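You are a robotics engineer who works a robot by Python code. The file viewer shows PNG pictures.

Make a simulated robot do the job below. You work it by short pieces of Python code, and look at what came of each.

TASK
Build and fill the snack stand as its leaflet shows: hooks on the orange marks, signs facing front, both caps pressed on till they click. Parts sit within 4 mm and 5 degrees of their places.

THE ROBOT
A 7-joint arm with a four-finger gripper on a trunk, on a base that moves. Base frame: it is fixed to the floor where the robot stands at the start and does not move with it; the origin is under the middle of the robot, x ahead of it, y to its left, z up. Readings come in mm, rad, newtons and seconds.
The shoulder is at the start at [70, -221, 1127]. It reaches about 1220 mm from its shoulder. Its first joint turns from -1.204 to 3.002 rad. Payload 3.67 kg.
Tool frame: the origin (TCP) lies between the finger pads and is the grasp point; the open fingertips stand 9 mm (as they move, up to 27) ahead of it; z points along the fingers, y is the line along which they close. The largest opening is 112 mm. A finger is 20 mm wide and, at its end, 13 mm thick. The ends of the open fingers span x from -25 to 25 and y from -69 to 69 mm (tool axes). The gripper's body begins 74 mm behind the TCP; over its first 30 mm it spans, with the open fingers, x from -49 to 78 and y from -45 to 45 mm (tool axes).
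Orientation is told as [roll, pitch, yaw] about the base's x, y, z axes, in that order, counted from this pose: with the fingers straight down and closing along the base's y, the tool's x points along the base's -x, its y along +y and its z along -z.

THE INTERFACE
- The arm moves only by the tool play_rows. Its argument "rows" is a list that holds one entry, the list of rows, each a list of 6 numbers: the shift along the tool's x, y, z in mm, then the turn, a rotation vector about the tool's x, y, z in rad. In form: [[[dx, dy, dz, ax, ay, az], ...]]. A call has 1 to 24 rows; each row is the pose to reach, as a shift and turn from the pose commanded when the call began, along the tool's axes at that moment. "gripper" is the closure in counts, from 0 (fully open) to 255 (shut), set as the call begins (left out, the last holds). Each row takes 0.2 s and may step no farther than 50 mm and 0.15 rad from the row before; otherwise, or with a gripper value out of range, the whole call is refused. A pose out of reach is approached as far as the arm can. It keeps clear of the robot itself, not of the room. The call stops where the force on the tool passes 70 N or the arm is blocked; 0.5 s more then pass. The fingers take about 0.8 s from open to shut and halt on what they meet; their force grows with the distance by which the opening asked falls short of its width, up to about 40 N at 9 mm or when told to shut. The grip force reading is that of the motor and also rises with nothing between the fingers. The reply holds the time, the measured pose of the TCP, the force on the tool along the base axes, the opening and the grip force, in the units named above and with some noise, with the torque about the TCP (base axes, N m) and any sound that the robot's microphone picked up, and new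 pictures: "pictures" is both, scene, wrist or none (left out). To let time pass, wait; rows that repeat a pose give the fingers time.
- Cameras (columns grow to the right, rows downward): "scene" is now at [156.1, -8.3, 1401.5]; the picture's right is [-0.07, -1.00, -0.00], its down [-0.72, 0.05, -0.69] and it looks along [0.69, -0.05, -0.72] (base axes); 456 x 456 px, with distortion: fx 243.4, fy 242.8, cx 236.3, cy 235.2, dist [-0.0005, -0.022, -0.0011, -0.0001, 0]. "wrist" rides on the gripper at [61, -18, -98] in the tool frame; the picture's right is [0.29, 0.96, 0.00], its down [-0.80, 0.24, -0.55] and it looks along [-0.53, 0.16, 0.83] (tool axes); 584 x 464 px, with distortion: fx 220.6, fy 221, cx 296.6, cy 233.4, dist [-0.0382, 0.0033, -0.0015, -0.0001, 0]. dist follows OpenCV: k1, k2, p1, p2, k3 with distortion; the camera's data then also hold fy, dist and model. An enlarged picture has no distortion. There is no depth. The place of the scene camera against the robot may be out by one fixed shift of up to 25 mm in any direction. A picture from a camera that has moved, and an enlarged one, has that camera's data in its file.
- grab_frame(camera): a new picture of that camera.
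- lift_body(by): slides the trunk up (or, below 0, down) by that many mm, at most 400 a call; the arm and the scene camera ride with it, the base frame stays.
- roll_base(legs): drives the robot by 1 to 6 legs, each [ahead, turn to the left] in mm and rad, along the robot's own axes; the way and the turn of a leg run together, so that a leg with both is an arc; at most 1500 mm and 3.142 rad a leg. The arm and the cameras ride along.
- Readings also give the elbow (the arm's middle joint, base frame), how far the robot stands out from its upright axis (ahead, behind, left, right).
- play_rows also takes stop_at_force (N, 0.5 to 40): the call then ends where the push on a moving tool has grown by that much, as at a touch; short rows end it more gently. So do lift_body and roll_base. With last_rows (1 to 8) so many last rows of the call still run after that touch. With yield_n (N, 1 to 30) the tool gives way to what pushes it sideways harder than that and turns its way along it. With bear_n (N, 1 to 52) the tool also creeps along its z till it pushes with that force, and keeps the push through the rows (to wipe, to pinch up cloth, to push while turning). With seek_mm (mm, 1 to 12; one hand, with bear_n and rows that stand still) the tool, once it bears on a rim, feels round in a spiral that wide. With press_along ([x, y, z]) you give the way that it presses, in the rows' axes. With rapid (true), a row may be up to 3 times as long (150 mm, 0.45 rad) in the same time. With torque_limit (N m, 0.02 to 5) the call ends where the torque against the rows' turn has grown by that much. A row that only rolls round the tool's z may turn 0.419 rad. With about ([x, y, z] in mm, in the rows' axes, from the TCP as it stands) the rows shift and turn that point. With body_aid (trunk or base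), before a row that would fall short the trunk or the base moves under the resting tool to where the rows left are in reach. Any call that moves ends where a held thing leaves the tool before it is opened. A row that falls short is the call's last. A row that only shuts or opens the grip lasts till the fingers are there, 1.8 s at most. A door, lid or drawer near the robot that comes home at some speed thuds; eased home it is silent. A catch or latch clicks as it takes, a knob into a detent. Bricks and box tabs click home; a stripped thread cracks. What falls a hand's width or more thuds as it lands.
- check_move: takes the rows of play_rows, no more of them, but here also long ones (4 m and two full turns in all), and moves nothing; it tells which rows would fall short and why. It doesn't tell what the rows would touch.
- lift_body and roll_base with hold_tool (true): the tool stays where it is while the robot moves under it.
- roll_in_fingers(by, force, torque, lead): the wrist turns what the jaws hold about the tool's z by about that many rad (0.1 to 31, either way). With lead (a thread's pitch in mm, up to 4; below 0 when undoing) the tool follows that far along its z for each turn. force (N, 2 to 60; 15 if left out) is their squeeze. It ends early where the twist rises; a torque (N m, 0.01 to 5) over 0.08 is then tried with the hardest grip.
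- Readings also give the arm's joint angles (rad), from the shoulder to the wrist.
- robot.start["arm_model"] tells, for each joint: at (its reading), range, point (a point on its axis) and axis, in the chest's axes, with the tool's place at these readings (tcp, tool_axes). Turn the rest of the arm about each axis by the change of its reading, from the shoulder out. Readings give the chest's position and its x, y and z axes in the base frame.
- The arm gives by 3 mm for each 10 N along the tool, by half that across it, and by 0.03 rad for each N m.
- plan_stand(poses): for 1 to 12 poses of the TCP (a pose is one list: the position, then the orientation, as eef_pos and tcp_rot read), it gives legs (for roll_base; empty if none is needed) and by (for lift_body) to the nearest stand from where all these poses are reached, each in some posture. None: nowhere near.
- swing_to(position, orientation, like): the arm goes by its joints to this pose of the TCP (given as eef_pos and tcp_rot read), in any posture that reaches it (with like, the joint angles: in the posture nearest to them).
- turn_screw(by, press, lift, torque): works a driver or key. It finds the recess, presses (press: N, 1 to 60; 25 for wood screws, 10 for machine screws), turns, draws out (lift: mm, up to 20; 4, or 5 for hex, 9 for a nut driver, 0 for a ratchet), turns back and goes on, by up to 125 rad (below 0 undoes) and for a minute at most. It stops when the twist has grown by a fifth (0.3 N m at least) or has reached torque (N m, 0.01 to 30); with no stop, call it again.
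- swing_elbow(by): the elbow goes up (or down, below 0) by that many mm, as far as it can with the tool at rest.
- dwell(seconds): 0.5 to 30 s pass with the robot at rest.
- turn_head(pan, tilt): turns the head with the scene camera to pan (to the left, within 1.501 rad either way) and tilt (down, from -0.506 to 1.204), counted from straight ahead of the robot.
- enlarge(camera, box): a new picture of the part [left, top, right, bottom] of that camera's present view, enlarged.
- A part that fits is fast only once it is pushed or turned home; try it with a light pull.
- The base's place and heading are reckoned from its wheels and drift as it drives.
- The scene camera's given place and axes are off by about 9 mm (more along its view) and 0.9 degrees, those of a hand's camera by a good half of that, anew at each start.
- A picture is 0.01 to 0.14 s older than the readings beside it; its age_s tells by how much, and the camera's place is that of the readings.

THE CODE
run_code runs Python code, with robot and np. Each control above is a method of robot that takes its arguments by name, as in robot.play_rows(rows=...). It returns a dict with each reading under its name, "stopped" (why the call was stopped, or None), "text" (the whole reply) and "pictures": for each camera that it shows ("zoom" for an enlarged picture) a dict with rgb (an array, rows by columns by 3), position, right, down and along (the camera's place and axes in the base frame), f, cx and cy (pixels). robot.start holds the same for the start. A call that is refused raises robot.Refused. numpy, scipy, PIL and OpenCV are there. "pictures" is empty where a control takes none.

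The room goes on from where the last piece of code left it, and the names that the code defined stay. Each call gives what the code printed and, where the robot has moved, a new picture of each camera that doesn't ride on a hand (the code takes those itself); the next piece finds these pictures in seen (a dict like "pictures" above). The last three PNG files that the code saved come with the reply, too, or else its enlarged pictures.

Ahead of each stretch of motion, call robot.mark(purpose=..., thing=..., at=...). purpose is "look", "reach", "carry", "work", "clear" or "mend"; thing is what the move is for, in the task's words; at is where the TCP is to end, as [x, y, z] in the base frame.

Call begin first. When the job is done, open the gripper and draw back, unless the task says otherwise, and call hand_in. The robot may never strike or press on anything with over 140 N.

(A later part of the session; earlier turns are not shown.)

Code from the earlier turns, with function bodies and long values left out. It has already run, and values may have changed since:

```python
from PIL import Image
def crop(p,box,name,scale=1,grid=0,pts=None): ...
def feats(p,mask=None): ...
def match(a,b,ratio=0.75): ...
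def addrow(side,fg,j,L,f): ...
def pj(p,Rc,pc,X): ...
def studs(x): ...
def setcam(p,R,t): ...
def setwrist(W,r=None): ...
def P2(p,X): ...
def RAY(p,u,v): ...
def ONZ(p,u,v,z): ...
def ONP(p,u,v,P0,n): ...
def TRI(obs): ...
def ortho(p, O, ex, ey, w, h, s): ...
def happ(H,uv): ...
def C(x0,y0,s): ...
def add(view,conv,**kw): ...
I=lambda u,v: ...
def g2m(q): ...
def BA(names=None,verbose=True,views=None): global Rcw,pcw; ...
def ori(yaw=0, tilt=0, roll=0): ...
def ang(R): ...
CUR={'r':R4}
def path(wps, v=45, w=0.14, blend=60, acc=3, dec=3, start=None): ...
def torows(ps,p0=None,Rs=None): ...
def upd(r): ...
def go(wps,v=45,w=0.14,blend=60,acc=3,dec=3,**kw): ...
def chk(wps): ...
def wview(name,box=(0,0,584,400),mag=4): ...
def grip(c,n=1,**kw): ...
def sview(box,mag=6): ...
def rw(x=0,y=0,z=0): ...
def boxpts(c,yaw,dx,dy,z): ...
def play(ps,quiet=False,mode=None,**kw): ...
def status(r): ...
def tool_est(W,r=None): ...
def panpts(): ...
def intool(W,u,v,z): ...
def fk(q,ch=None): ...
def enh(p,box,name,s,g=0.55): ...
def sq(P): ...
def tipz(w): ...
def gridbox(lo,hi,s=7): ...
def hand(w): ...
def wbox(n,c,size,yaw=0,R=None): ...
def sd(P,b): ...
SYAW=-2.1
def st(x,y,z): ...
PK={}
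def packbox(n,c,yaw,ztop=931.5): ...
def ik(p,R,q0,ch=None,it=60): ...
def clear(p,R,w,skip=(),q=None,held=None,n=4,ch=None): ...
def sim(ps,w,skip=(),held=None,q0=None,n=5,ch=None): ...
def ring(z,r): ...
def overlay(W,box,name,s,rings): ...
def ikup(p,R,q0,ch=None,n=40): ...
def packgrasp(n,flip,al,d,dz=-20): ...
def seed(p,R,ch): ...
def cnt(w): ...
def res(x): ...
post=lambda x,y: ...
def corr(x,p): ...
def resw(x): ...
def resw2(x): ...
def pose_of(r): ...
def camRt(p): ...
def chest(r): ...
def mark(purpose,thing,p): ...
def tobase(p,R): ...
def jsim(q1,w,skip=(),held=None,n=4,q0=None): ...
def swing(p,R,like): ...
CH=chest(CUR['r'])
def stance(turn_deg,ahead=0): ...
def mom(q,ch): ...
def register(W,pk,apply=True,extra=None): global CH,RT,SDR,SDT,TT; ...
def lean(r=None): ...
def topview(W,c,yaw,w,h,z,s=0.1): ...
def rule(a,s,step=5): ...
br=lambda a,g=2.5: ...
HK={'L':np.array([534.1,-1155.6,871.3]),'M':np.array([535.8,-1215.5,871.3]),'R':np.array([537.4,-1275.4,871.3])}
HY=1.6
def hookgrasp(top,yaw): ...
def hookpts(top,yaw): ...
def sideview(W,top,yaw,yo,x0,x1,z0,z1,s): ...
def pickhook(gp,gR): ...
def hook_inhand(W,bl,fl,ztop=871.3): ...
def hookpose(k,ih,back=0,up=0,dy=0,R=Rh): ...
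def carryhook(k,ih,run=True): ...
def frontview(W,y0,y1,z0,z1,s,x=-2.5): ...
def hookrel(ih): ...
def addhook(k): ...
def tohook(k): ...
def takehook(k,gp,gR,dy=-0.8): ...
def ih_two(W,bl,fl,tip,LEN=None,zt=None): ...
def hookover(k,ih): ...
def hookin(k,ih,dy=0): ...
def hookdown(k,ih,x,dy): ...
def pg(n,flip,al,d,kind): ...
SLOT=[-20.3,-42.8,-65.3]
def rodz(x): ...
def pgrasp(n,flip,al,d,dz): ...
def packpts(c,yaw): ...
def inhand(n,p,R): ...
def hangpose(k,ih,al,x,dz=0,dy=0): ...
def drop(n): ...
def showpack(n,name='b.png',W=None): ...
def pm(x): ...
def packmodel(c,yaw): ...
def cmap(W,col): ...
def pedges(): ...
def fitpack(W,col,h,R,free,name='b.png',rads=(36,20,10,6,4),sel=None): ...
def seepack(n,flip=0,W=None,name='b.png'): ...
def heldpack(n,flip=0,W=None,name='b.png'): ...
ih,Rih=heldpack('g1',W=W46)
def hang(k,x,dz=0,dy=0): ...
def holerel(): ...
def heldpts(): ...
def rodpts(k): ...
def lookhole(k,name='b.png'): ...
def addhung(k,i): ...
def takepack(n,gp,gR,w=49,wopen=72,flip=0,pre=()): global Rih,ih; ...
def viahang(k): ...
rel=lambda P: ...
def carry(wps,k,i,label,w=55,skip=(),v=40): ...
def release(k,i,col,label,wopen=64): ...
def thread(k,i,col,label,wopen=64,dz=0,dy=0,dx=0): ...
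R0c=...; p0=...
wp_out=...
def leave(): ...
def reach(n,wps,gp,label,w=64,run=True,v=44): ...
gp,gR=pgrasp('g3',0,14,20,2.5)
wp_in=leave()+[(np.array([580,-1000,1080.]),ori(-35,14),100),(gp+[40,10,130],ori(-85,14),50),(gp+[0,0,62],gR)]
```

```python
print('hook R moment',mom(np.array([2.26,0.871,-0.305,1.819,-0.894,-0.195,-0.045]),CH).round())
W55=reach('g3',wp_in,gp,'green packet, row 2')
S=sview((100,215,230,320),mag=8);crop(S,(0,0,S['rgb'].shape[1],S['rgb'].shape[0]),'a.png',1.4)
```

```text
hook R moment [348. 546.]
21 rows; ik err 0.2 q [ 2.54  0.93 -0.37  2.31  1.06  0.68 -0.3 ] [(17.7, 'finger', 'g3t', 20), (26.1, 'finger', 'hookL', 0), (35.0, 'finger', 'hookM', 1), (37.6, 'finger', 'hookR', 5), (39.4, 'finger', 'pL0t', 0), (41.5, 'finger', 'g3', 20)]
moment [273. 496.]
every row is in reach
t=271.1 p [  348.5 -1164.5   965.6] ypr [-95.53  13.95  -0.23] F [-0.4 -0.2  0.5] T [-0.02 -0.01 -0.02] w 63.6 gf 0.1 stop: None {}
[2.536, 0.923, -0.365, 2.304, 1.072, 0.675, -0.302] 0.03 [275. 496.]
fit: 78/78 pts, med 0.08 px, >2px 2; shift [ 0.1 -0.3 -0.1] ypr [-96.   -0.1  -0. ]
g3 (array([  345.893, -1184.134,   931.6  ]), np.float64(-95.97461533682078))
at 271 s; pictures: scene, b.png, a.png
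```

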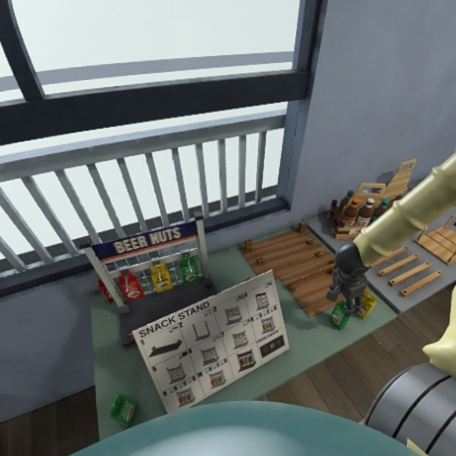

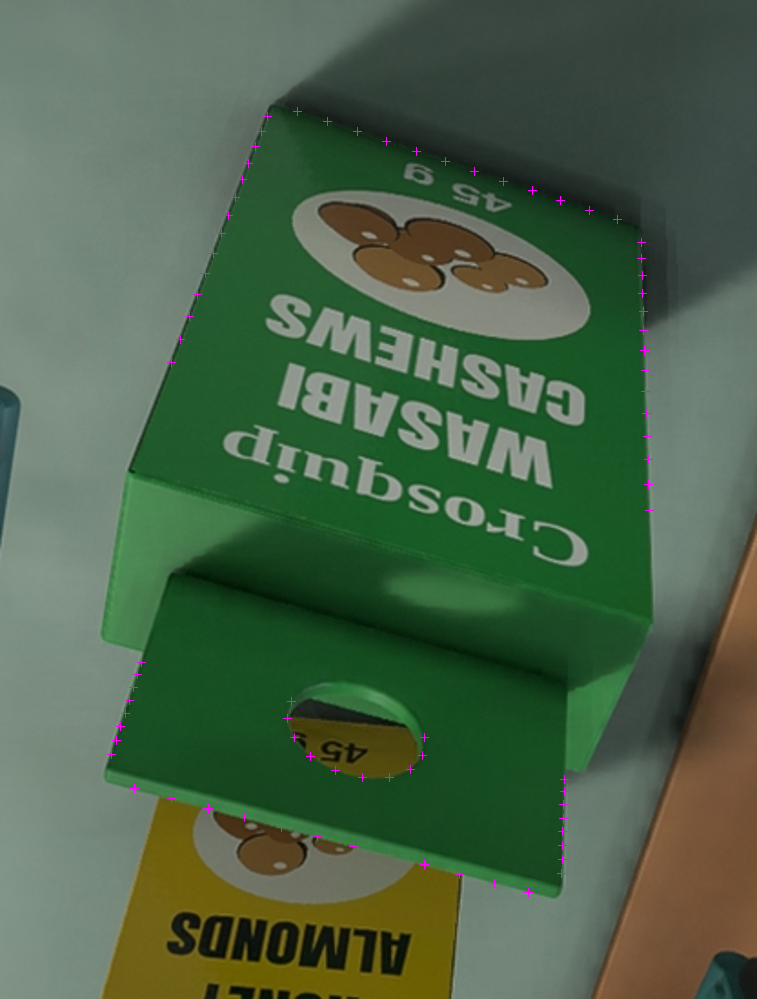

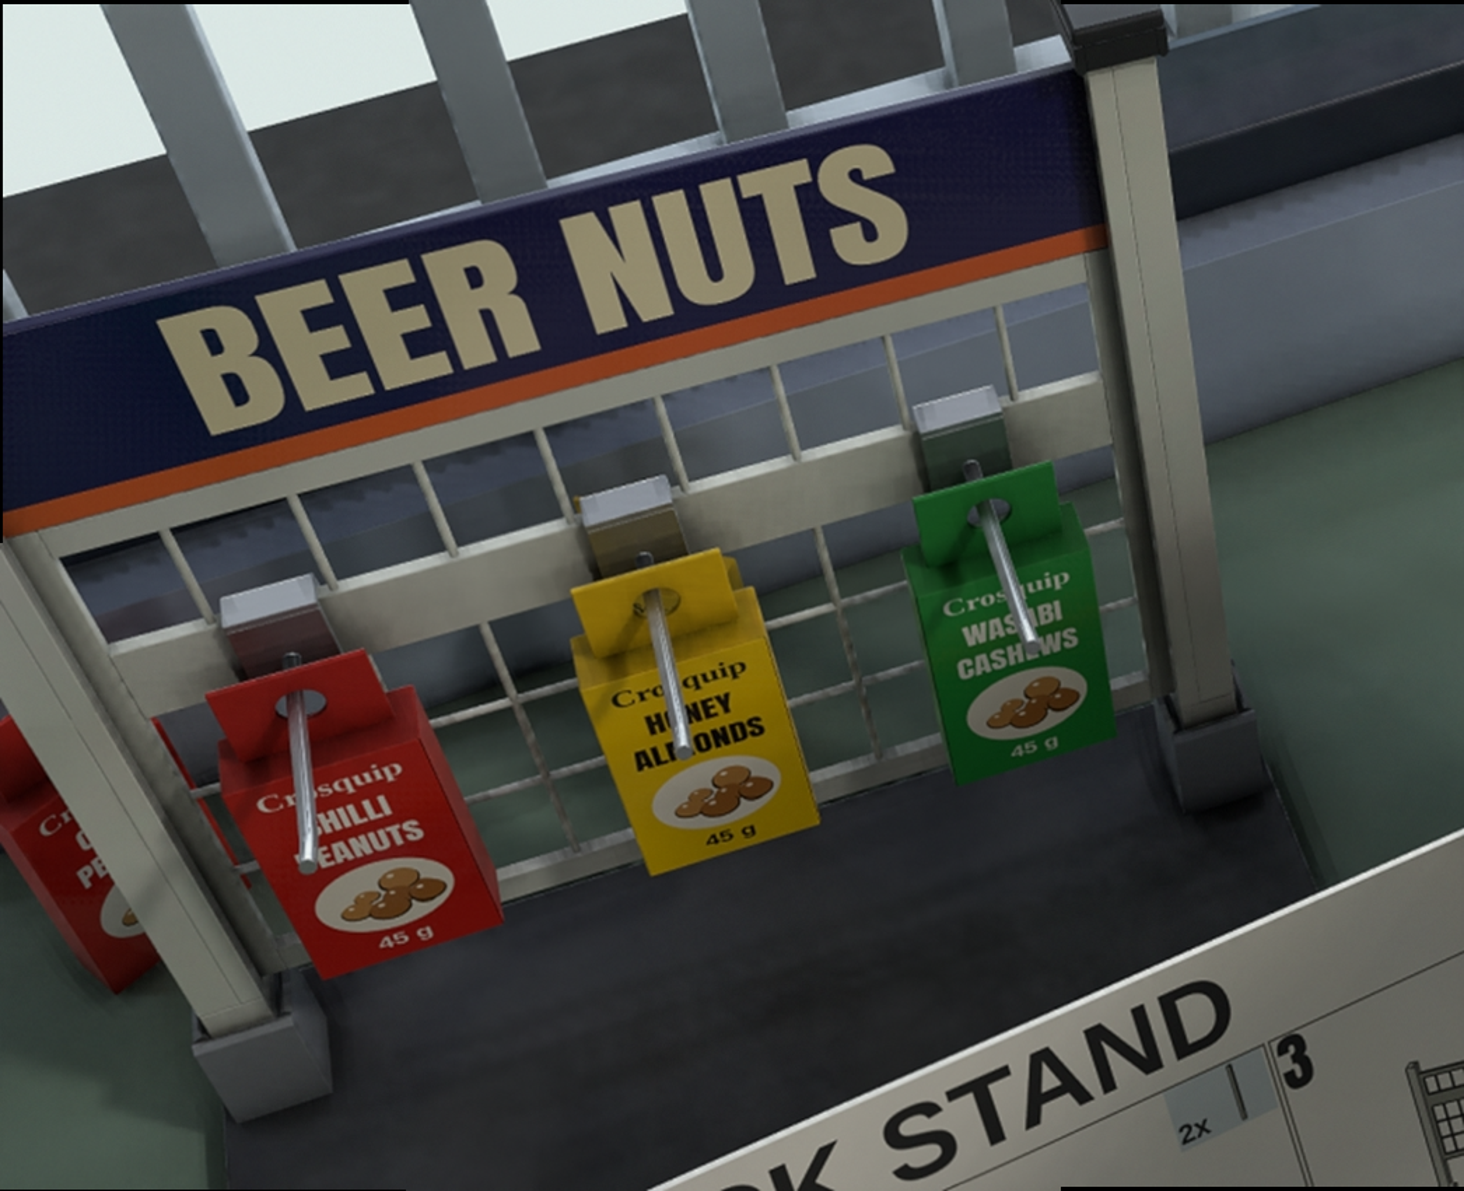

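```python
def rowcheck(S,cc,d):
    for k,(b1,b2,*tabs) in d.items():
        bk=rel((ONZ(S,*cc(*b1),1035.7)+ONZ(S,*cc(*b2),1035.7))/2);out=[]
        for t1,t2 in tabs:
            a=rel(ONZ(S,*cc(*t1),1023.4));b=rel(ONZ(S,*cc(*t2),1023.4));out.append((round((a[0]+b[0])/2-bk[0]+5.6,1),round((a[1]+b[1])/2-bk[1],1),round(np.degrees(np.arctan2(b[0]-a[0],a[1]-b[1])),1)))
        print(k,'x, dy, yaw',[tuple(map(float,o)) for o in out])
rowcheck(S,C(0,0,1.4),dict(L=((221,598),(312,575),((206,692),(364,649))),M=((579,498),(666,476),((572,589),(720,549))),R=((913,405),(994,385),((913,498),(1052,461)))))
gp,gR=pgrasp('g3',0,14,20,2.5)
takepack('g3',gp,gR)
p0,R0c=CUR['p'].copy(),CUR['R'].copy()
wp_out=[(p0+[10,5,90],R0c,50),(np.array([560,-1050,1070.]),ori(-45,14),90),(np.array([568,-860,1062.]),ori(-8,14),50)]+viahang('R')
ps=path(wp_out,v=42,dec=4);q=sim(ps,55,held=heldpts(),skip=('held:table',),n=8)
```

```text
L x, dy, yaw [(-17.2, -0.2, -1.2)]
M x, dy, yaw [(-18.2, -0.8, -1.2)]
R x, dy, yaw [(-21.1, -1.1, -1.6)]
t=272.5 p [  347.1 -1163.4   904.9] ypr [-95.74  14.07   0.15] F [0.8 0.3 0.3] T [-0.04  0.02 -0.05] w 71.9 gf 0.1 stop: None {}
t=273.3 p [  347.3 -1164.    904. ] ypr [-96.13  13.91   0.19] F [0.5 0.2 0.3] T [0.02 0.01 0.  ] w 55.2 gf 20.6 stop: None {'mean force': [-0.26, 0.12, 0.12]}
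fit: 77/78 pts, med 0.51 px, >2px 3; shift [-0.5 -2.  -1.8] ypr [-96.   -0.9   0. ]
in hand [-24.2   0.4  -5.3] tool ypr for upright [-2.3 14.9  0.2]
19 rows; ik err 0.2 q [ 2.17  0.23  0.4   2.16  1.14  0.5  -1.14] [(7.4, 'held', 'hookR', 16), (10.6, 'finger', 'hookR', 16), (11.0, 'cam', 'leaflet', 18), (24.2, 'held', 'r3t', 13), (24.9, 'held', 'board', 0), (30.6, 'knuckle', 'hookR', 16), (33.5, 'knuckle', 'leaflet', 11), (35.0, 'finger', 'leaflet', 11)]
at 273 s; pictures: scene, b.png
```

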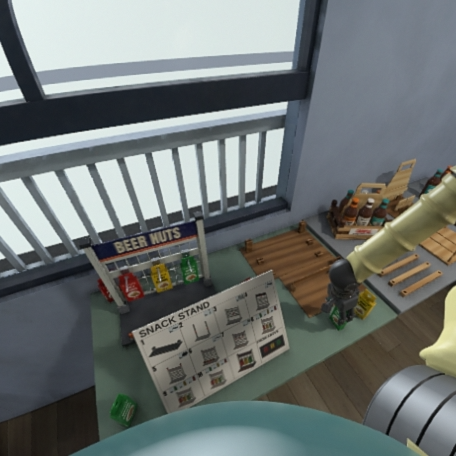

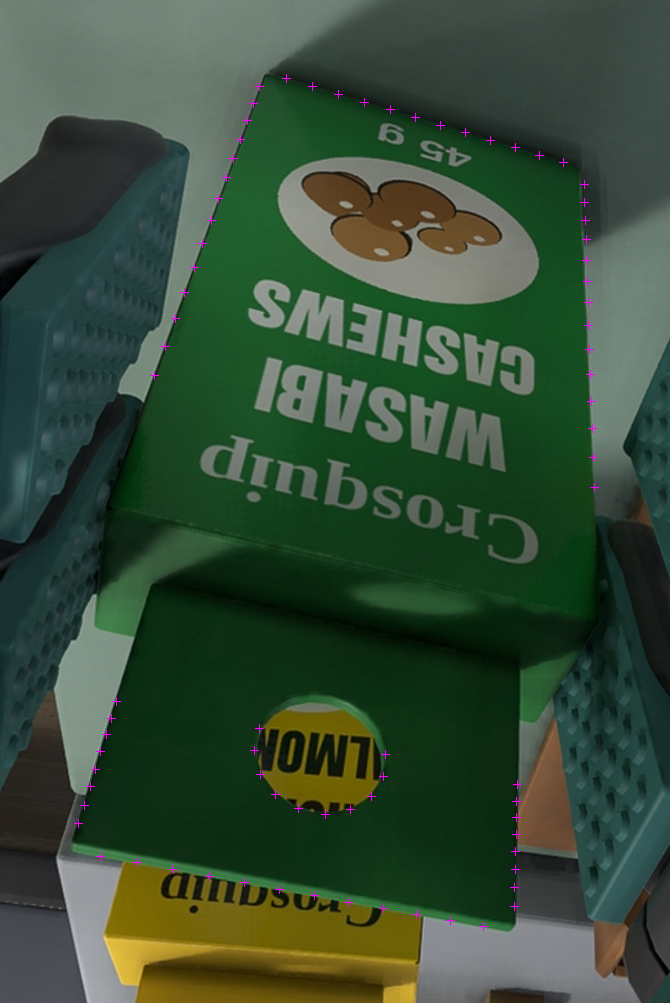

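```python
DX=0.4
W56=carry(wp_out,'R',1,'green packet, row 2')
```

```text
19 rows; ik err 0.2 q [ 2.17  0.23  0.4   2.16  1.14  0.5  -1.14] [(7.3, 'held', 'hookR', 16), (10.9, 'finger', 'hookR', 16), (11.0, 'cam', 'leaflet', 18), (24.1, 'held', 'r3t', 13), (24.8, 'held', 'board', 0), (30.5, 'knuckle', 'hookR', 16)]
every row is in reach
t=277.7 p [ 580.2 -736.4 1004.1] ypr [-2.39 14.81  0.42] F [-1.4 -0.6 -0.6] T [-0.04 -0.   -0.01] w 55.2 gf 20.3 stop: None {}
[2.164, 0.234, 0.398, 2.159, 1.143, 0.503, -1.138] 0.02
hole [-102.3 -100.5 1015.5]
at 278 s; pictures: scene, b.png
```

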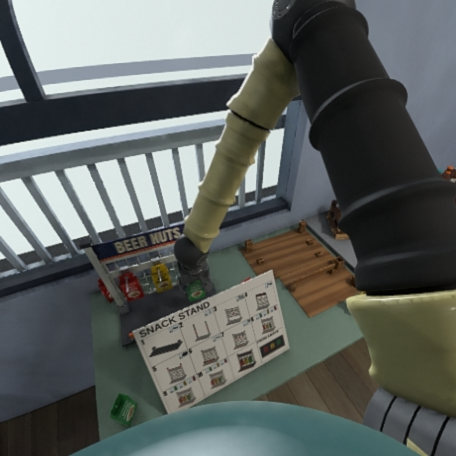

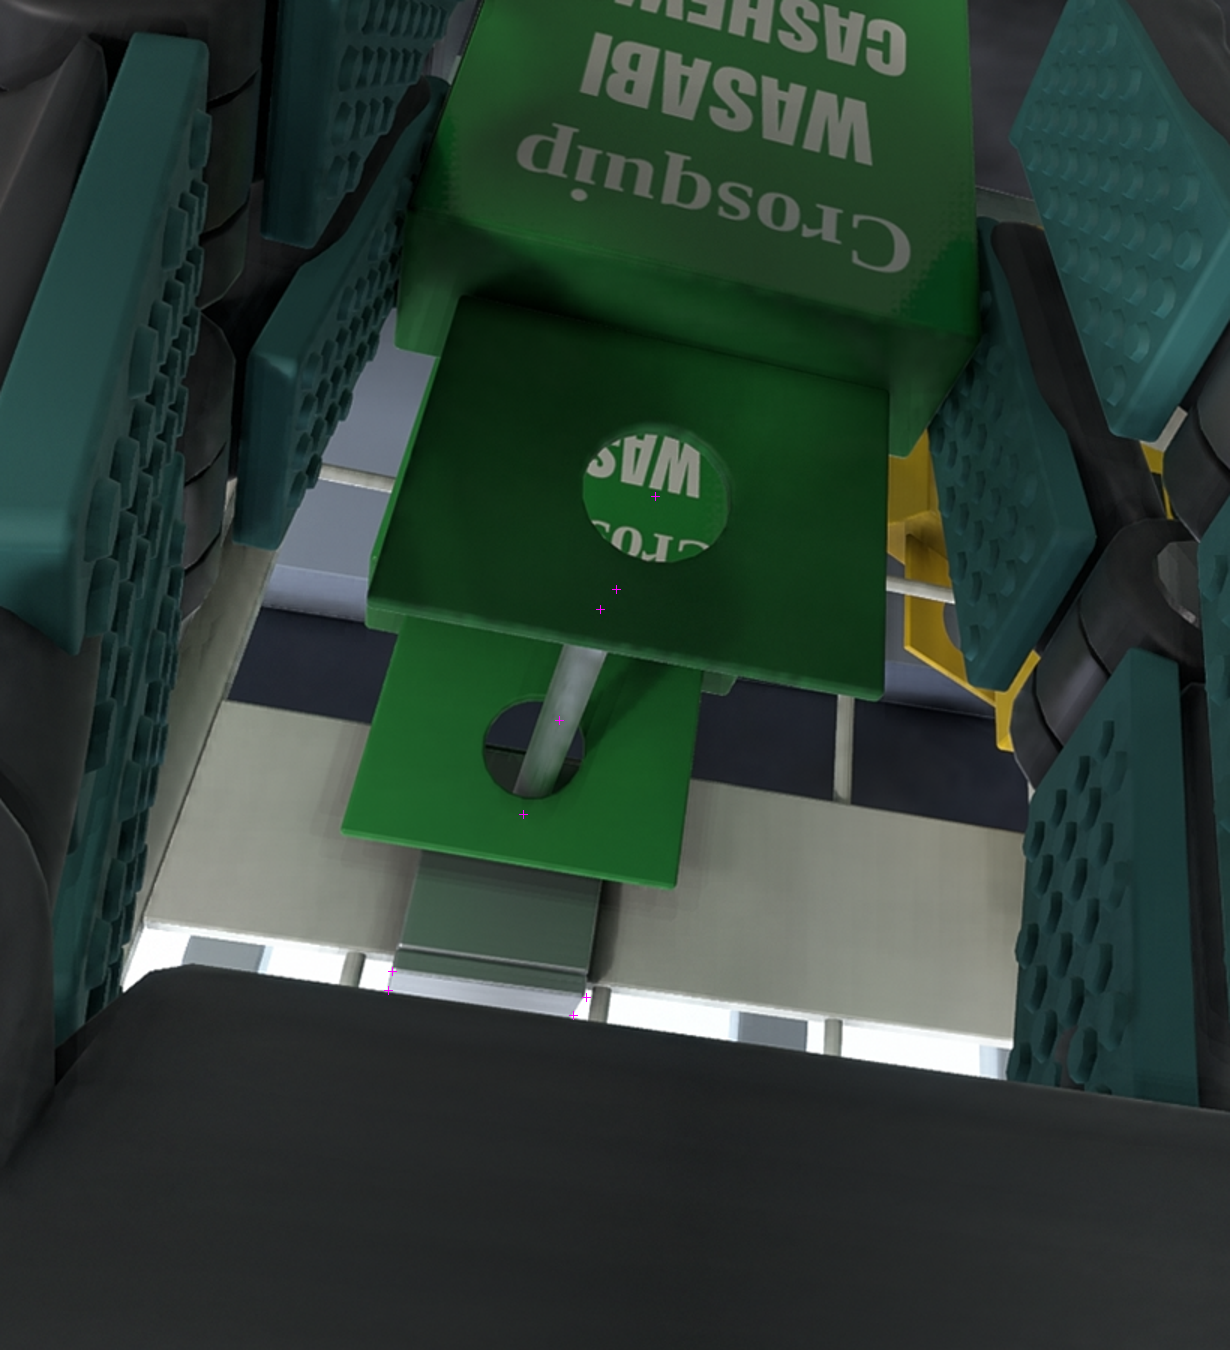

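```python
thread('R',1,'g','green packet, row 2',dy=0.2);print(CUR['r']['joint angles'])
```

```text
t=280.7 p [ 639.7 -737.1  998.4] ypr [-2.26 15.08 -0.28] F [ 0.2  0.8 -1.3] T [ 0.03  0.04 -0.02] w 55.2 gf 20.5 stop: None {}
hole [ -42.9  -98.9 1009.9]
t=281.5 p [ 639.7 -737.3  998.4] ypr [-2.26 15.09 -0.21] F [0.1 0.7 0.3] T [ 0.03 -0.01  0.02] w 64.4 gf 0.1 stop: None {'mean force': [-0.13, 0.04, -0.22]}
fit: 59/78 pts, med 0.03 px, >2px 1; shift [-2.3  1.5  1.1] ypr [-2.2  0.6 -0.7]
hangs at [ -44.8  -99.4 1009.3] rel ypr [-0.1  0.6 -0.7]
[2.157, 0.171, 0.354, 2.021, 1.33, 0.415, -1.318]
at 282 s; pictures: scene, b.png, a.png
```

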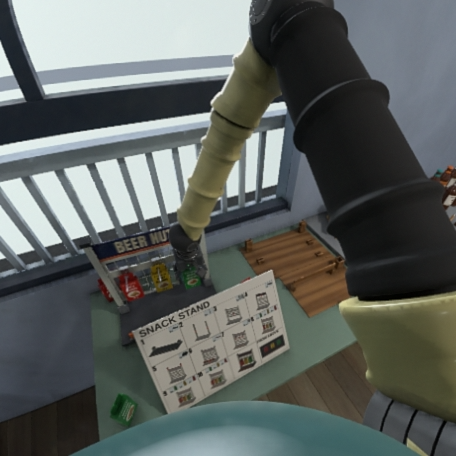

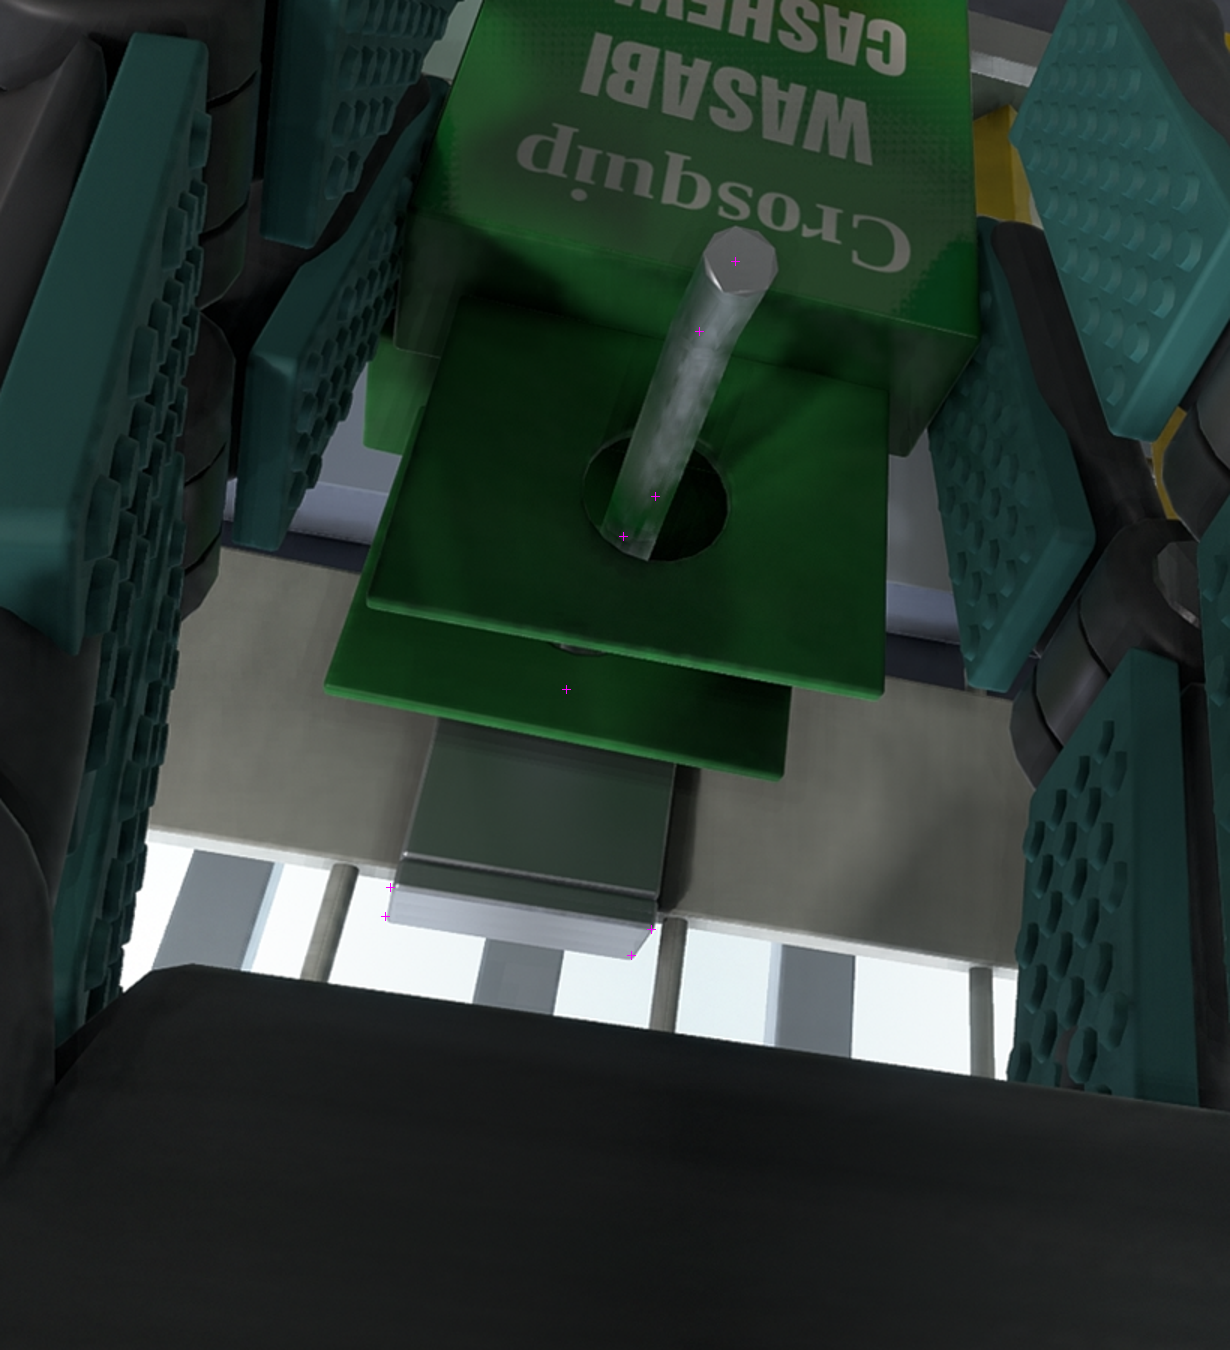

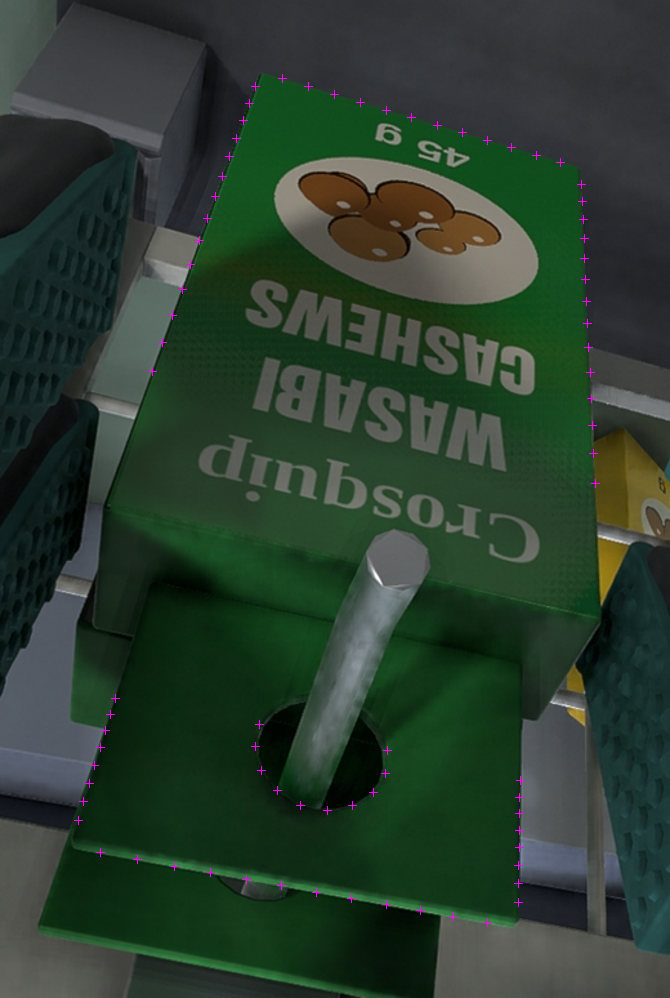

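```python
gp,gR=pgrasp('y3',0,14,20,2.5)
wp_in=leave()+[(np.array([570,-1020,1078.]),ori(-30,14),100),(gp+[35,35,130],ori(-76,14),50),(gp+[0,0,62],gR)]
ps=path(wp_in,v=42,dec=4);q=sim(ps[2:],64,n=5);print(mom(q,CH));q=sim(path([(gp,gR)],start=ps[-1],v=15),72,q0=q,n=3,skip=('y3','y3t'));print(mom(q,CH))
print(mom(ik(*hookgrasp(HK['R'],HY),np.array([2.26,0.871,-0.305,1.819,-0.894,-0.195,-0.045]))[0],CH))
```

```text
18 rows; ik err 0.2 q [ 2.72  0.98 -0.61  2.18  1.08  0.54 -0.72] [(17.7, 'finger', 'y3t', 17), (31.4, 'finger', 'hookR', 0), (38.8, 'finger', 'pR1t', 0), (41.5, 'finger', 'y3', 17), (48.4, 'knuckle', 'leaflet', 5)]
[244.921 543.851]
7 rows; ik err 0.2 q [ 2.62  1.13 -0.52  2.11  0.98  0.62 -0.7 ] [(74.3, 'finger', 'board', 6), (75.5, 'finger', 'table', 6), (86.3, 'finger', 'hold2', 6)]
[241.364 557.232]
[352.254 548.098]
at 282 s; pictures: none, as the robot has not moved
```

```python
ps=path(wp_in,v=42,dec=5)
mark('reach','yellow packet, row 2',gp);r=play(ps);print(r['joint angles'],lean(),mom(np.array(r['joint angles']),CH).round())
W57=seepack('y3')
```

```text
t=286.1 p [  341.4 -1269.8   965.3] ypr [-83.12  14.16  -0.26] F [ 0.4  0.2 -0.6] T [-0.03 -0.03  0.02] w 64.4 gf 0.0 stop: None {}
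[2.669, 0.941, -0.6, 2.175, 1.07, 0.503, -0.686] 0.04 [253. 540.]
fit: 74/78 pts, med 0.06 px, >2px 3; shift [-0.2 -1.2  0.6] ypr [-83.2  -0.   -0.1]
y3 (array([  342.74 , -1289.916,   931.6  ]), np.float64(-83.2491356265386))
at 286 s; pictures: scene, b.png
```

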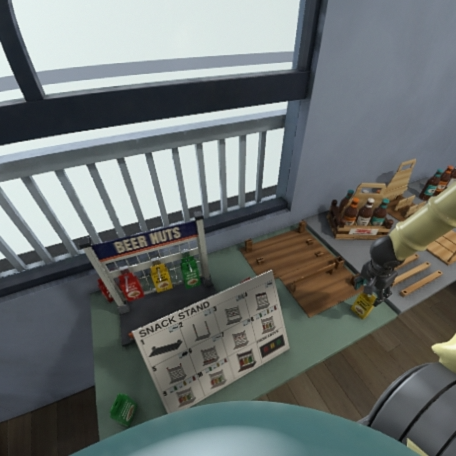

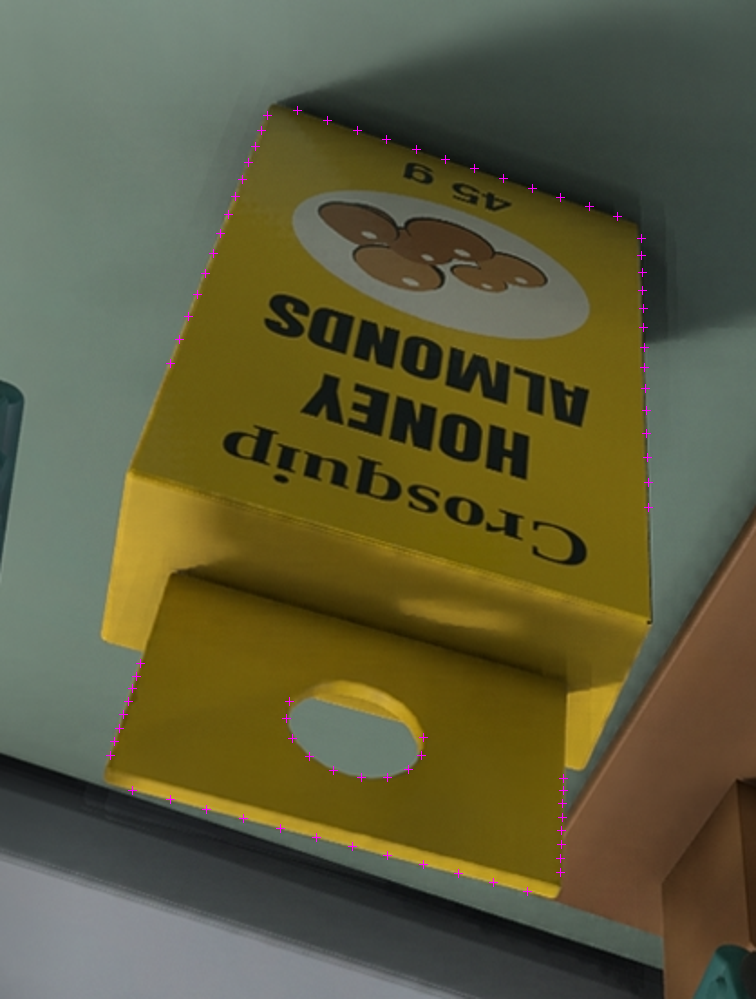

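```python
gp,gR=pgrasp('y3',0,14,20,2.5)
if takepack('y3',gp,gR):
    print('lean',lean())
    crop_prev=Image.open('b.png');crop_prev.save('c.png')
    p0,R0c=CUR['p'].copy(),CUR['R'].copy()
    wp_out=[(p0+[5,15,90],R0c,50),(np.array([565,-1060,1072.]),ori(-40,14),90),(np.array([562,-780,1062.]),ori(-4,14),50)]+viahang('M')
    if abs(ih[0]+24)<2.5 and abs(ih[2]+6)<2.5 and CUR['r']['gripper_width']>54: W58=carry(wp_out,'M',1,'yellow packet, row 2',v=42)
```

```text
t=287.4 p [  338.7 -1269.9   904.2] ypr [-83.23  13.75   0.2 ] F [-0.5  0.5  0.1] T [-0.04  0.01  0.01] w 72.5 gf 0.0 stop: None {}
t=288.2 p [  338.5 -1268.8   904.4] ypr [-83.25  13.75   0.23] F [-0.1 -0.6  1.2] T [ 0.03 -0.03  0.02] w 55.1 gf 23.1 stop: None {'mean force': [0.23, 0.22, 0.45]}
fit: 75/78 pts, med 0.59 px, >2px 4; shift [-1.2 -0.6 -0.8] ypr [-83.5  -1.   -0.1]
in hand [-24.1   0.5  -6.1] tool ypr for upright [-1.8 14.8  0.3]
lean 0.05
22 rows; ik err 0.2 q [ 2.16  0.04  0.48  2.08  1.29  0.48 -1.09] [(7.3, 'held', 'hookM', 19), (10.7, 'finger', 'hookM', 19), (12.8, 'finger', 'hookR', 18), (15.3, 'held', 'hookR', 17), (18.0, 'cam', 'leaflet', 21), (30.0, 'knuckle', 'hookM', 19)]
every row is in reach
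t=293.0 p [ 584.  -634.4 1004.6] ypr [-1.81 14.83  0.41] F [-0.   0.1 -1.1] T [-0.    0.01  0.01] w 55.1 gf 22.9 stop: None {}
[2.155, 0.04, 0.483, 2.084, 1.288, 0.489, -1.096] 0.02
hole [-102.6    1.9 1016.7]
at 293 s; pictures: scene, c.png, b.png
```

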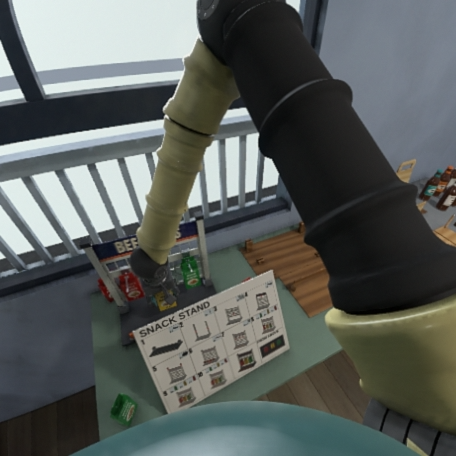

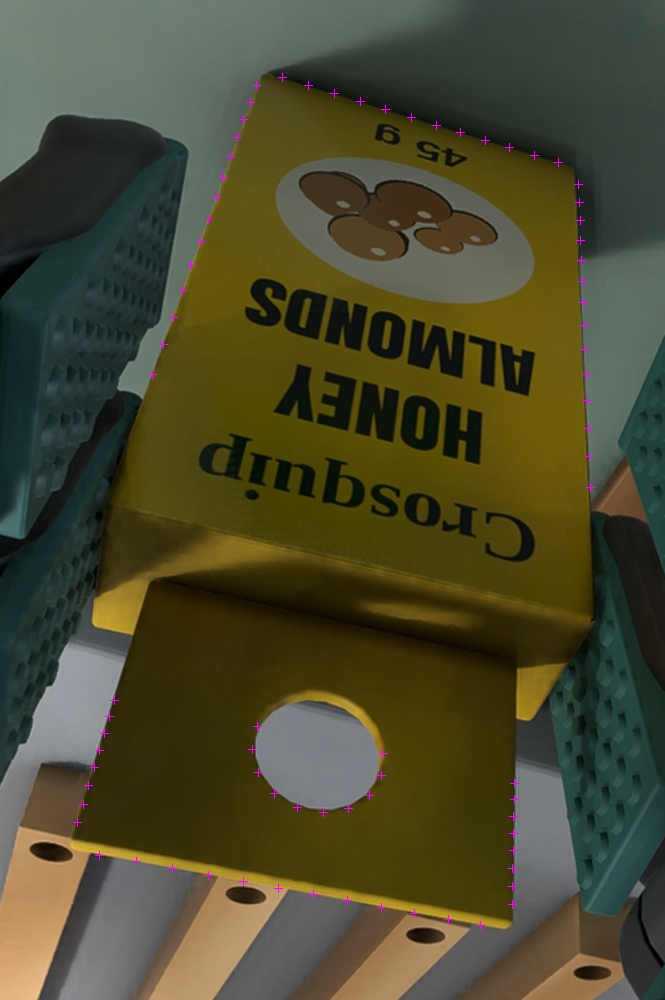

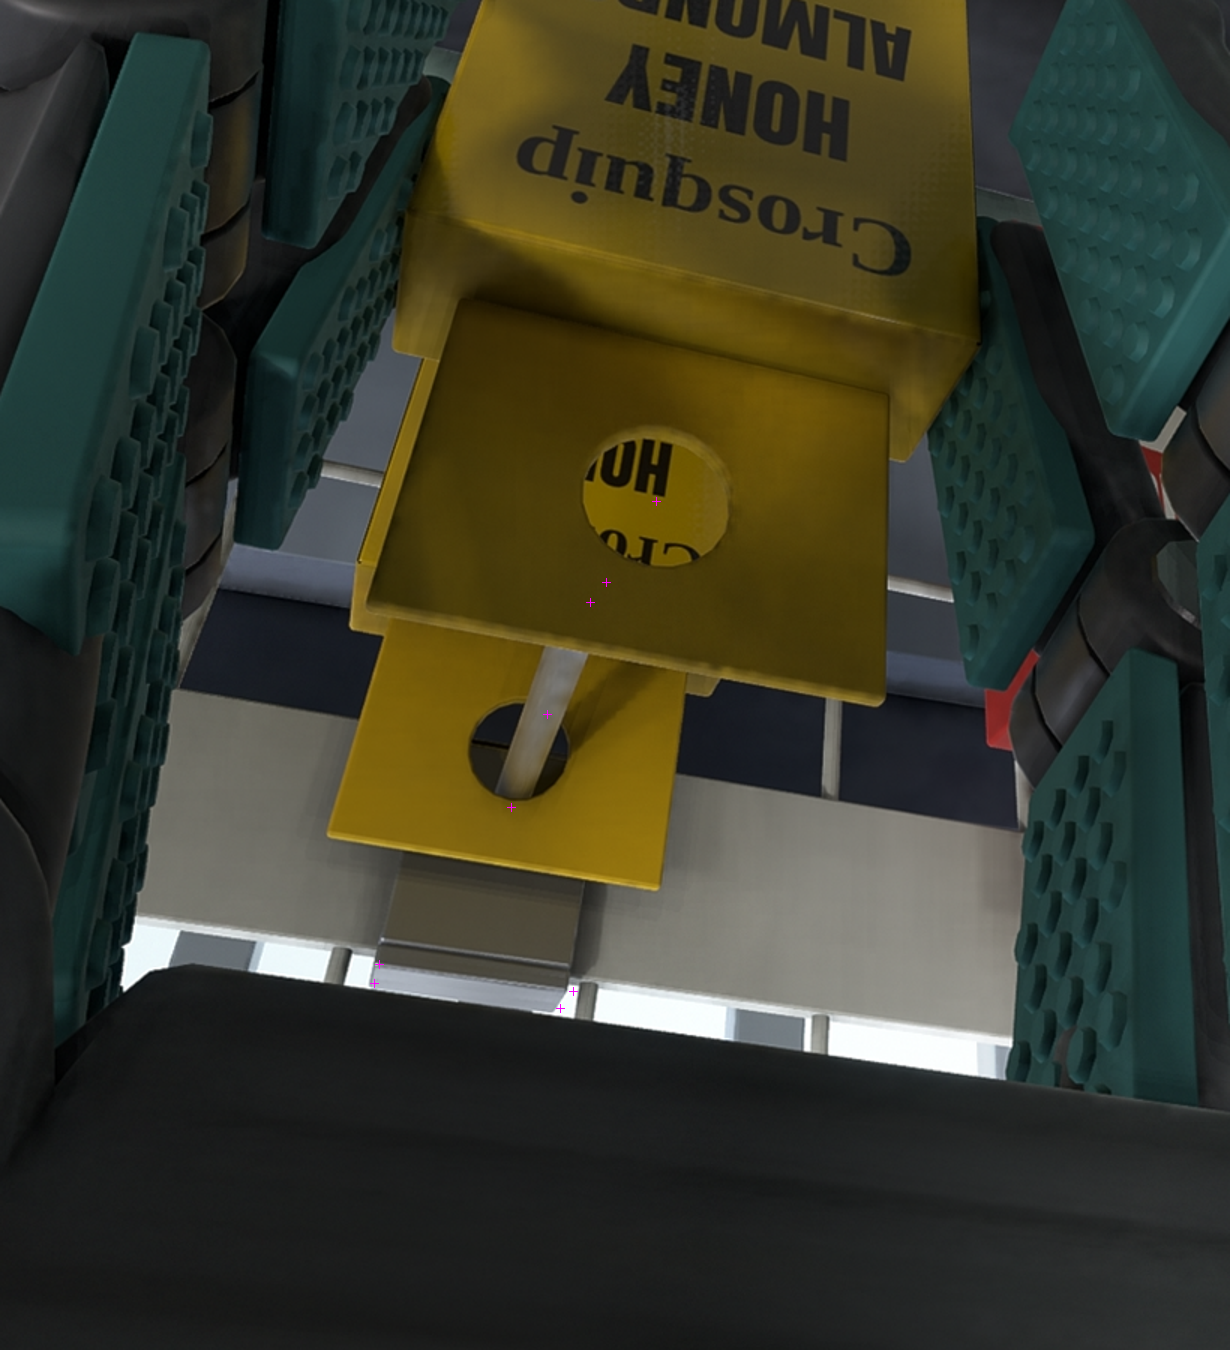

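```python
thread('M',1,'y','yellow packet, row 2',dy=-0.5,dx=0.3);print(CUR['r']['joint angles'])
```

```text
t=296.1 p [ 644.  -639.1  997.9] ypr [-1.79 14.81  0.38] F [ 0.2  0.2 -0.2] T [ 0.03 -0.01  0.01] w 55.1 gf 22.9 stop: None {}
hole [ -42.5   -0.6 1010. ]
t=296.6 p [ 644.1 -639.5  997.7] ypr [-1.79 14.8   0.39] F [-0.1  0.4 -0.5] T [ 0.04 -0.02  0.  ] w 64.0 gf 0.1 stop: None {'mean force': [-0.01, 0.01, -0.48]}
fit: 55/78 pts, med 0.03 px, >2px 0; shift [-2.2 -1.5  1.4] ypr [-1.8  0.6  0.3]
hangs at [ -44.5   -1.  1009.6] rel ypr [0.3 0.6 0.3]
[2.129, 0.031, 0.445, 1.95, 1.47, 0.433, -1.321]
at 297 s; pictures: scene, b.png, a.png
```

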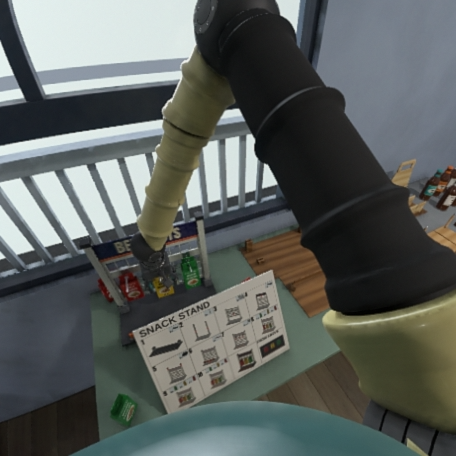

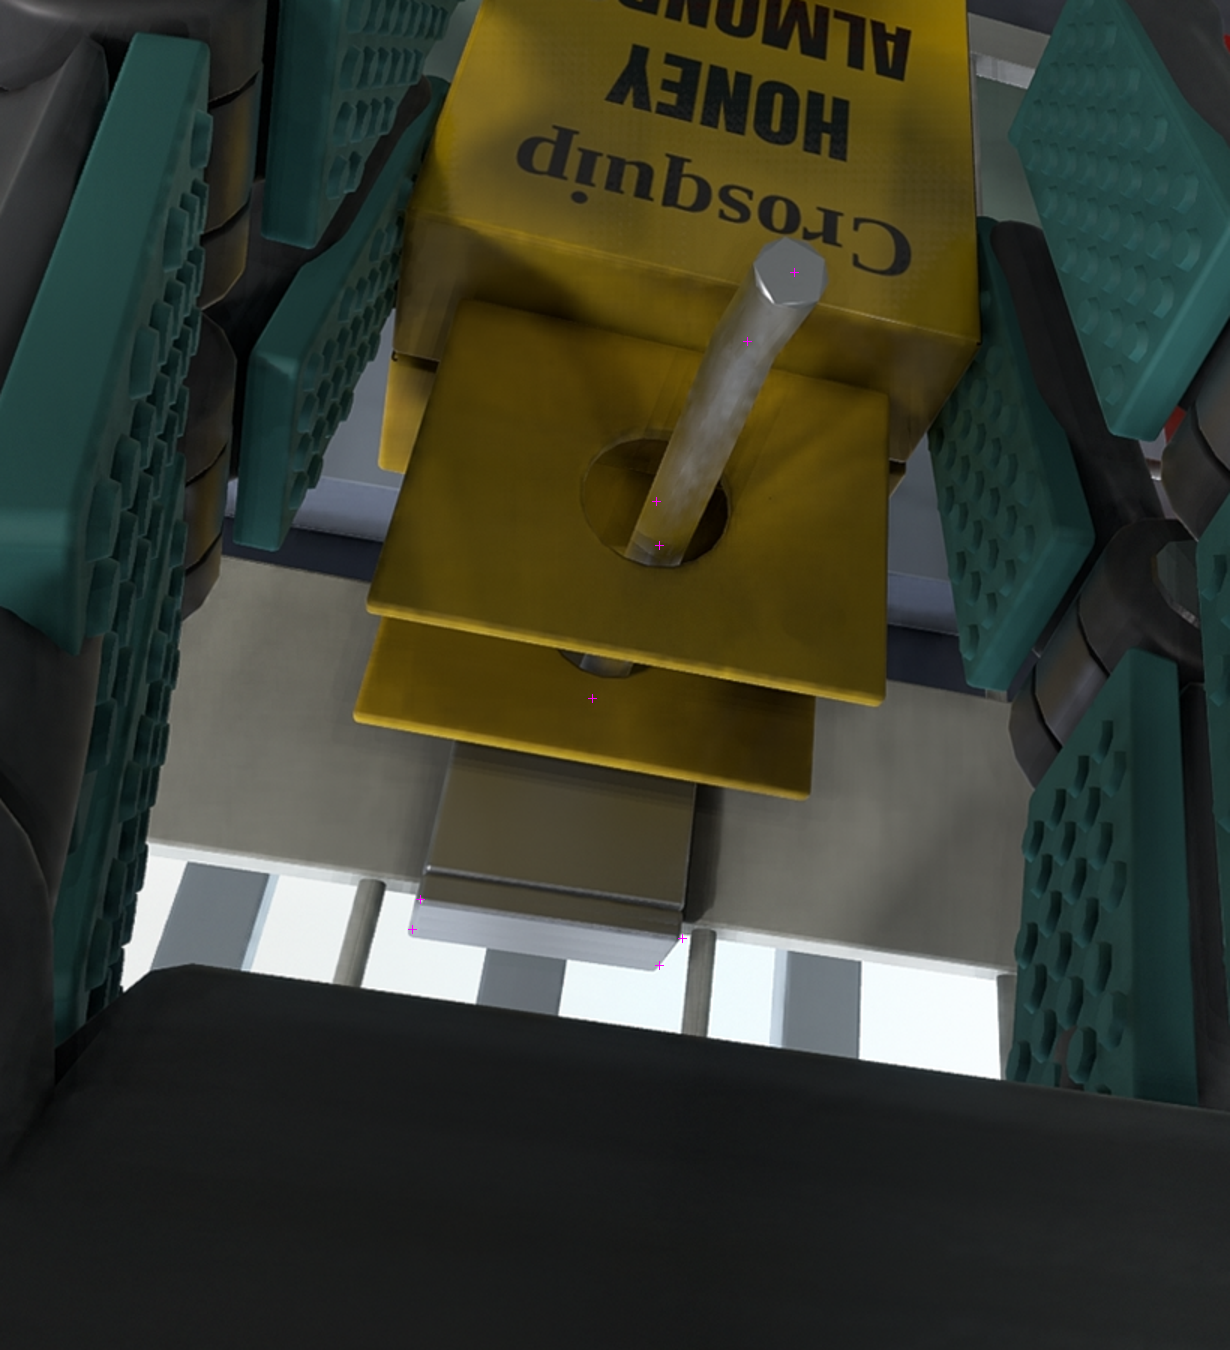

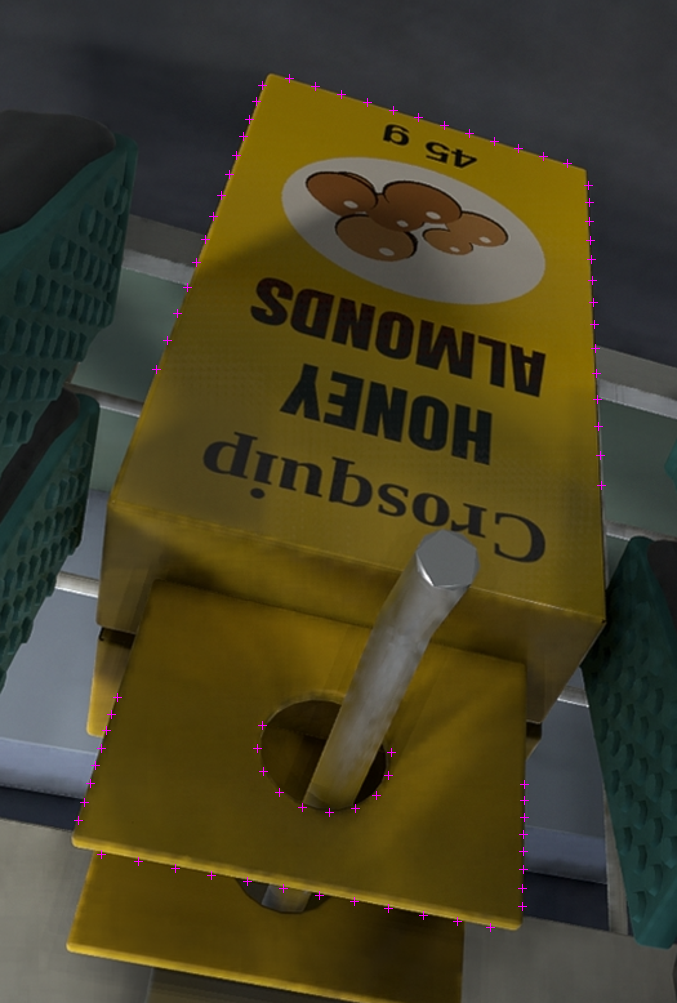

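```python
for al,d,dz in((3,16,-20),(2,15,-22),(1,15,-24)):
    gp,gR=pgrasp('r3',0,al,d,dz);nv=rw(z=PK['r3'][1])@[1,0,0]
    print(al,d,dz,gp.round(1),clear(gp,gR,72,('r3','r3t'),n=3))
    wp_in=leave()+[(np.array([600,-830,1070.]),ori(8,al+2),50),(gp+nv*42+[0,0,130],gR,25),(gp+nv*42+[0,0,85],gR)]
    ps=path(wp_in,v=40,dec=4);q=sim(ps[2:],64,n=4)
    q=sim(path([(gp+nv*36+[0,0,40],gR,20),(gp+nv*8+[0,0,3],gR,8),(gp,gR)],start=ps[-1],v=8),72,q0=q,n=5)
    R_=ori(SYAW,al);p_=st(SLOT[1]-d,101.8,1009+dz-15.3);print('  hang',clear(p_,R_,64,n=3))
```

```text
3 16 -20 [ 560.3 -920.6  881.5] [(16.6, 'cam', 'leaflet'), (23.6, 'body', 'leaflet'), (57.1, 'finger', 'table')]
11 rows; ik err 0.1 q [ 2.14  0.53  0.26  2.    1.72  0.48 -2.3 ] [(14.5, 'finger', 'r3t', 10), (22.4, 'cam', 'leaflet', 10), (27.3, 'finger', 'hookM', 0), (32.3, 'finger', 'hookR', 4)]
15 rows; ik err 0.2 q [ 2.    0.49  0.2   2.    1.39  0.35 -1.98] [(7.6, 'knuckle', 'r3t', 13), (8.5, 'finger', 'r3', 6), (10.6, 'knuckle', 'r3', 14), (14.5, 'finger', 'r3t', 2), (16.6, 'cam', 'leaflet', 14)]
  hang [(4.7, 'finger', 'pL0'), (8.3, 'knuckle', 'pL0'), (11.3, 'body', 'grid')]
2 15 -22 [ 561.3 -920.4  879.5] [(19.2, 'cam', 'leaflet'), (27.8, 'body', 'leaflet'), (55.5, 'finger', 'table')]
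11 rows; ik err 0.1 q [ 2.12  0.54  0.28  1.98  1.75  0.5  -2.33] [(13.5, 'finger', 'r3t', 10), (24.7, 'cam', 'leaflet', 10), (27.4, 'finger', 'hookM', 0), (32.1, 'finger', 'hookR', 4)]
15 rows; ik err 0.2 q [ 2.    0.48  0.2   1.99  1.46  0.36 -2.04] [(7.0, 'knuckle', 'r3t', 13), (8.5, 'finger', 'r3', 6), (9.6, 'knuckle', 'r3', 14), (14.5, 'finger', 'r3t', 2), (19.2, 'cam', 'leaflet', 14)]
  hang [(4.6, 'finger', 'pL0'), (6.6, 'knuckle', 'pL0'), (8.8, 'body', 'grid')]
1 15 -24 [ 561.3 -920.4  877.5] [(21.0, 'cam', 'leaflet'), (30.8, 'body', 'leaflet'), (54.0, 'finger', 'table')]
11 rows; ik err 0.1 q [ 2.11  0.55  0.29  1.97  1.77  0.53 -2.36] [(12.6, 'finger', 'r3t', 10), (26.3, 'cam', 'leaflet', 10), (27.5, 'finger', 'hookM', 0), (31.9, 'finger', 'hookR', 4)]
15 rows; ik err 0.2 q [ 1.99  0.48  0.21  1.98  1.51  0.37 -2.1 ] [(6.5, 'knuckle', 'r3t', 14), (8.5, 'finger', 'r3', 5), (9.1, 'knuckle', 'r3', 14), (14.5, 'finger', 'r3t', 1), (18.3, 'body', 'r3t', 14)]
  hang [(4.6, 'finger', 'pL0'), (5.3, 'knuckle', 'pL0'), (7.3, 'body', 'grid')]
at 297 s; pictures: none, as the robot has not moved
```

```python
gp,gR=pgrasp('r3',0,3,16,-17);nv=rw(z=PK['r3'][1])@[1,0,0]
wp_in=leave()+[(np.array([602,-830,1070.]),ori(8,5),50),(gp+nv*42+[0,0,130],gR,25),(gp+nv*42+[0,0,85],gR)]
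W59=reach('r3',wp_in,gp,'red packet, row 2',v=40)
S=sview((180,230,290,330),mag=7);crop(S,(0,0,S['rgb'].shape[1],S['rgb'].shape[0]),'a.png',1.4)
```

```text
11 rows; ik err 0.1 q [ 2.14  0.54  0.26  2.    1.73  0.48 -2.31] [(16.7, 'finger', 'r3t', 10), (24.2, 'cam', 'leaflet', 10), (27.2, 'finger', 'hookM', 0), (32.2, 'finger', 'hookR', 4), (33.0, 'finger', 'pM1t', 0), (38.5, 'finger', 'pR1t', 0)]
moment [445. 349.]
every row is in reach
t=299.6 p [ 600.4 -911.   968.5] ypr [12.3   2.94 -0.05] F [-0.8 -0.2  0.2] T [-0.01 -0.04  0.01] w 64.0 gf 0.1 stop: None {}
[2.135, 0.546, 0.274, 2.0, 1.709, 0.499, -2.295] 0.05 [444. 350.]
fit: 53/78 pts, med 0.23 px, >2px 1; shift [-0.4 -0.3 -0.7] ypr [11.3 -0.  -0. ]
r3 (array([ 575.552, -917.451,  931.6  ]), np.float64(11.337725383615105))
at 300 s; pictures: scene, b.png, a.png
```

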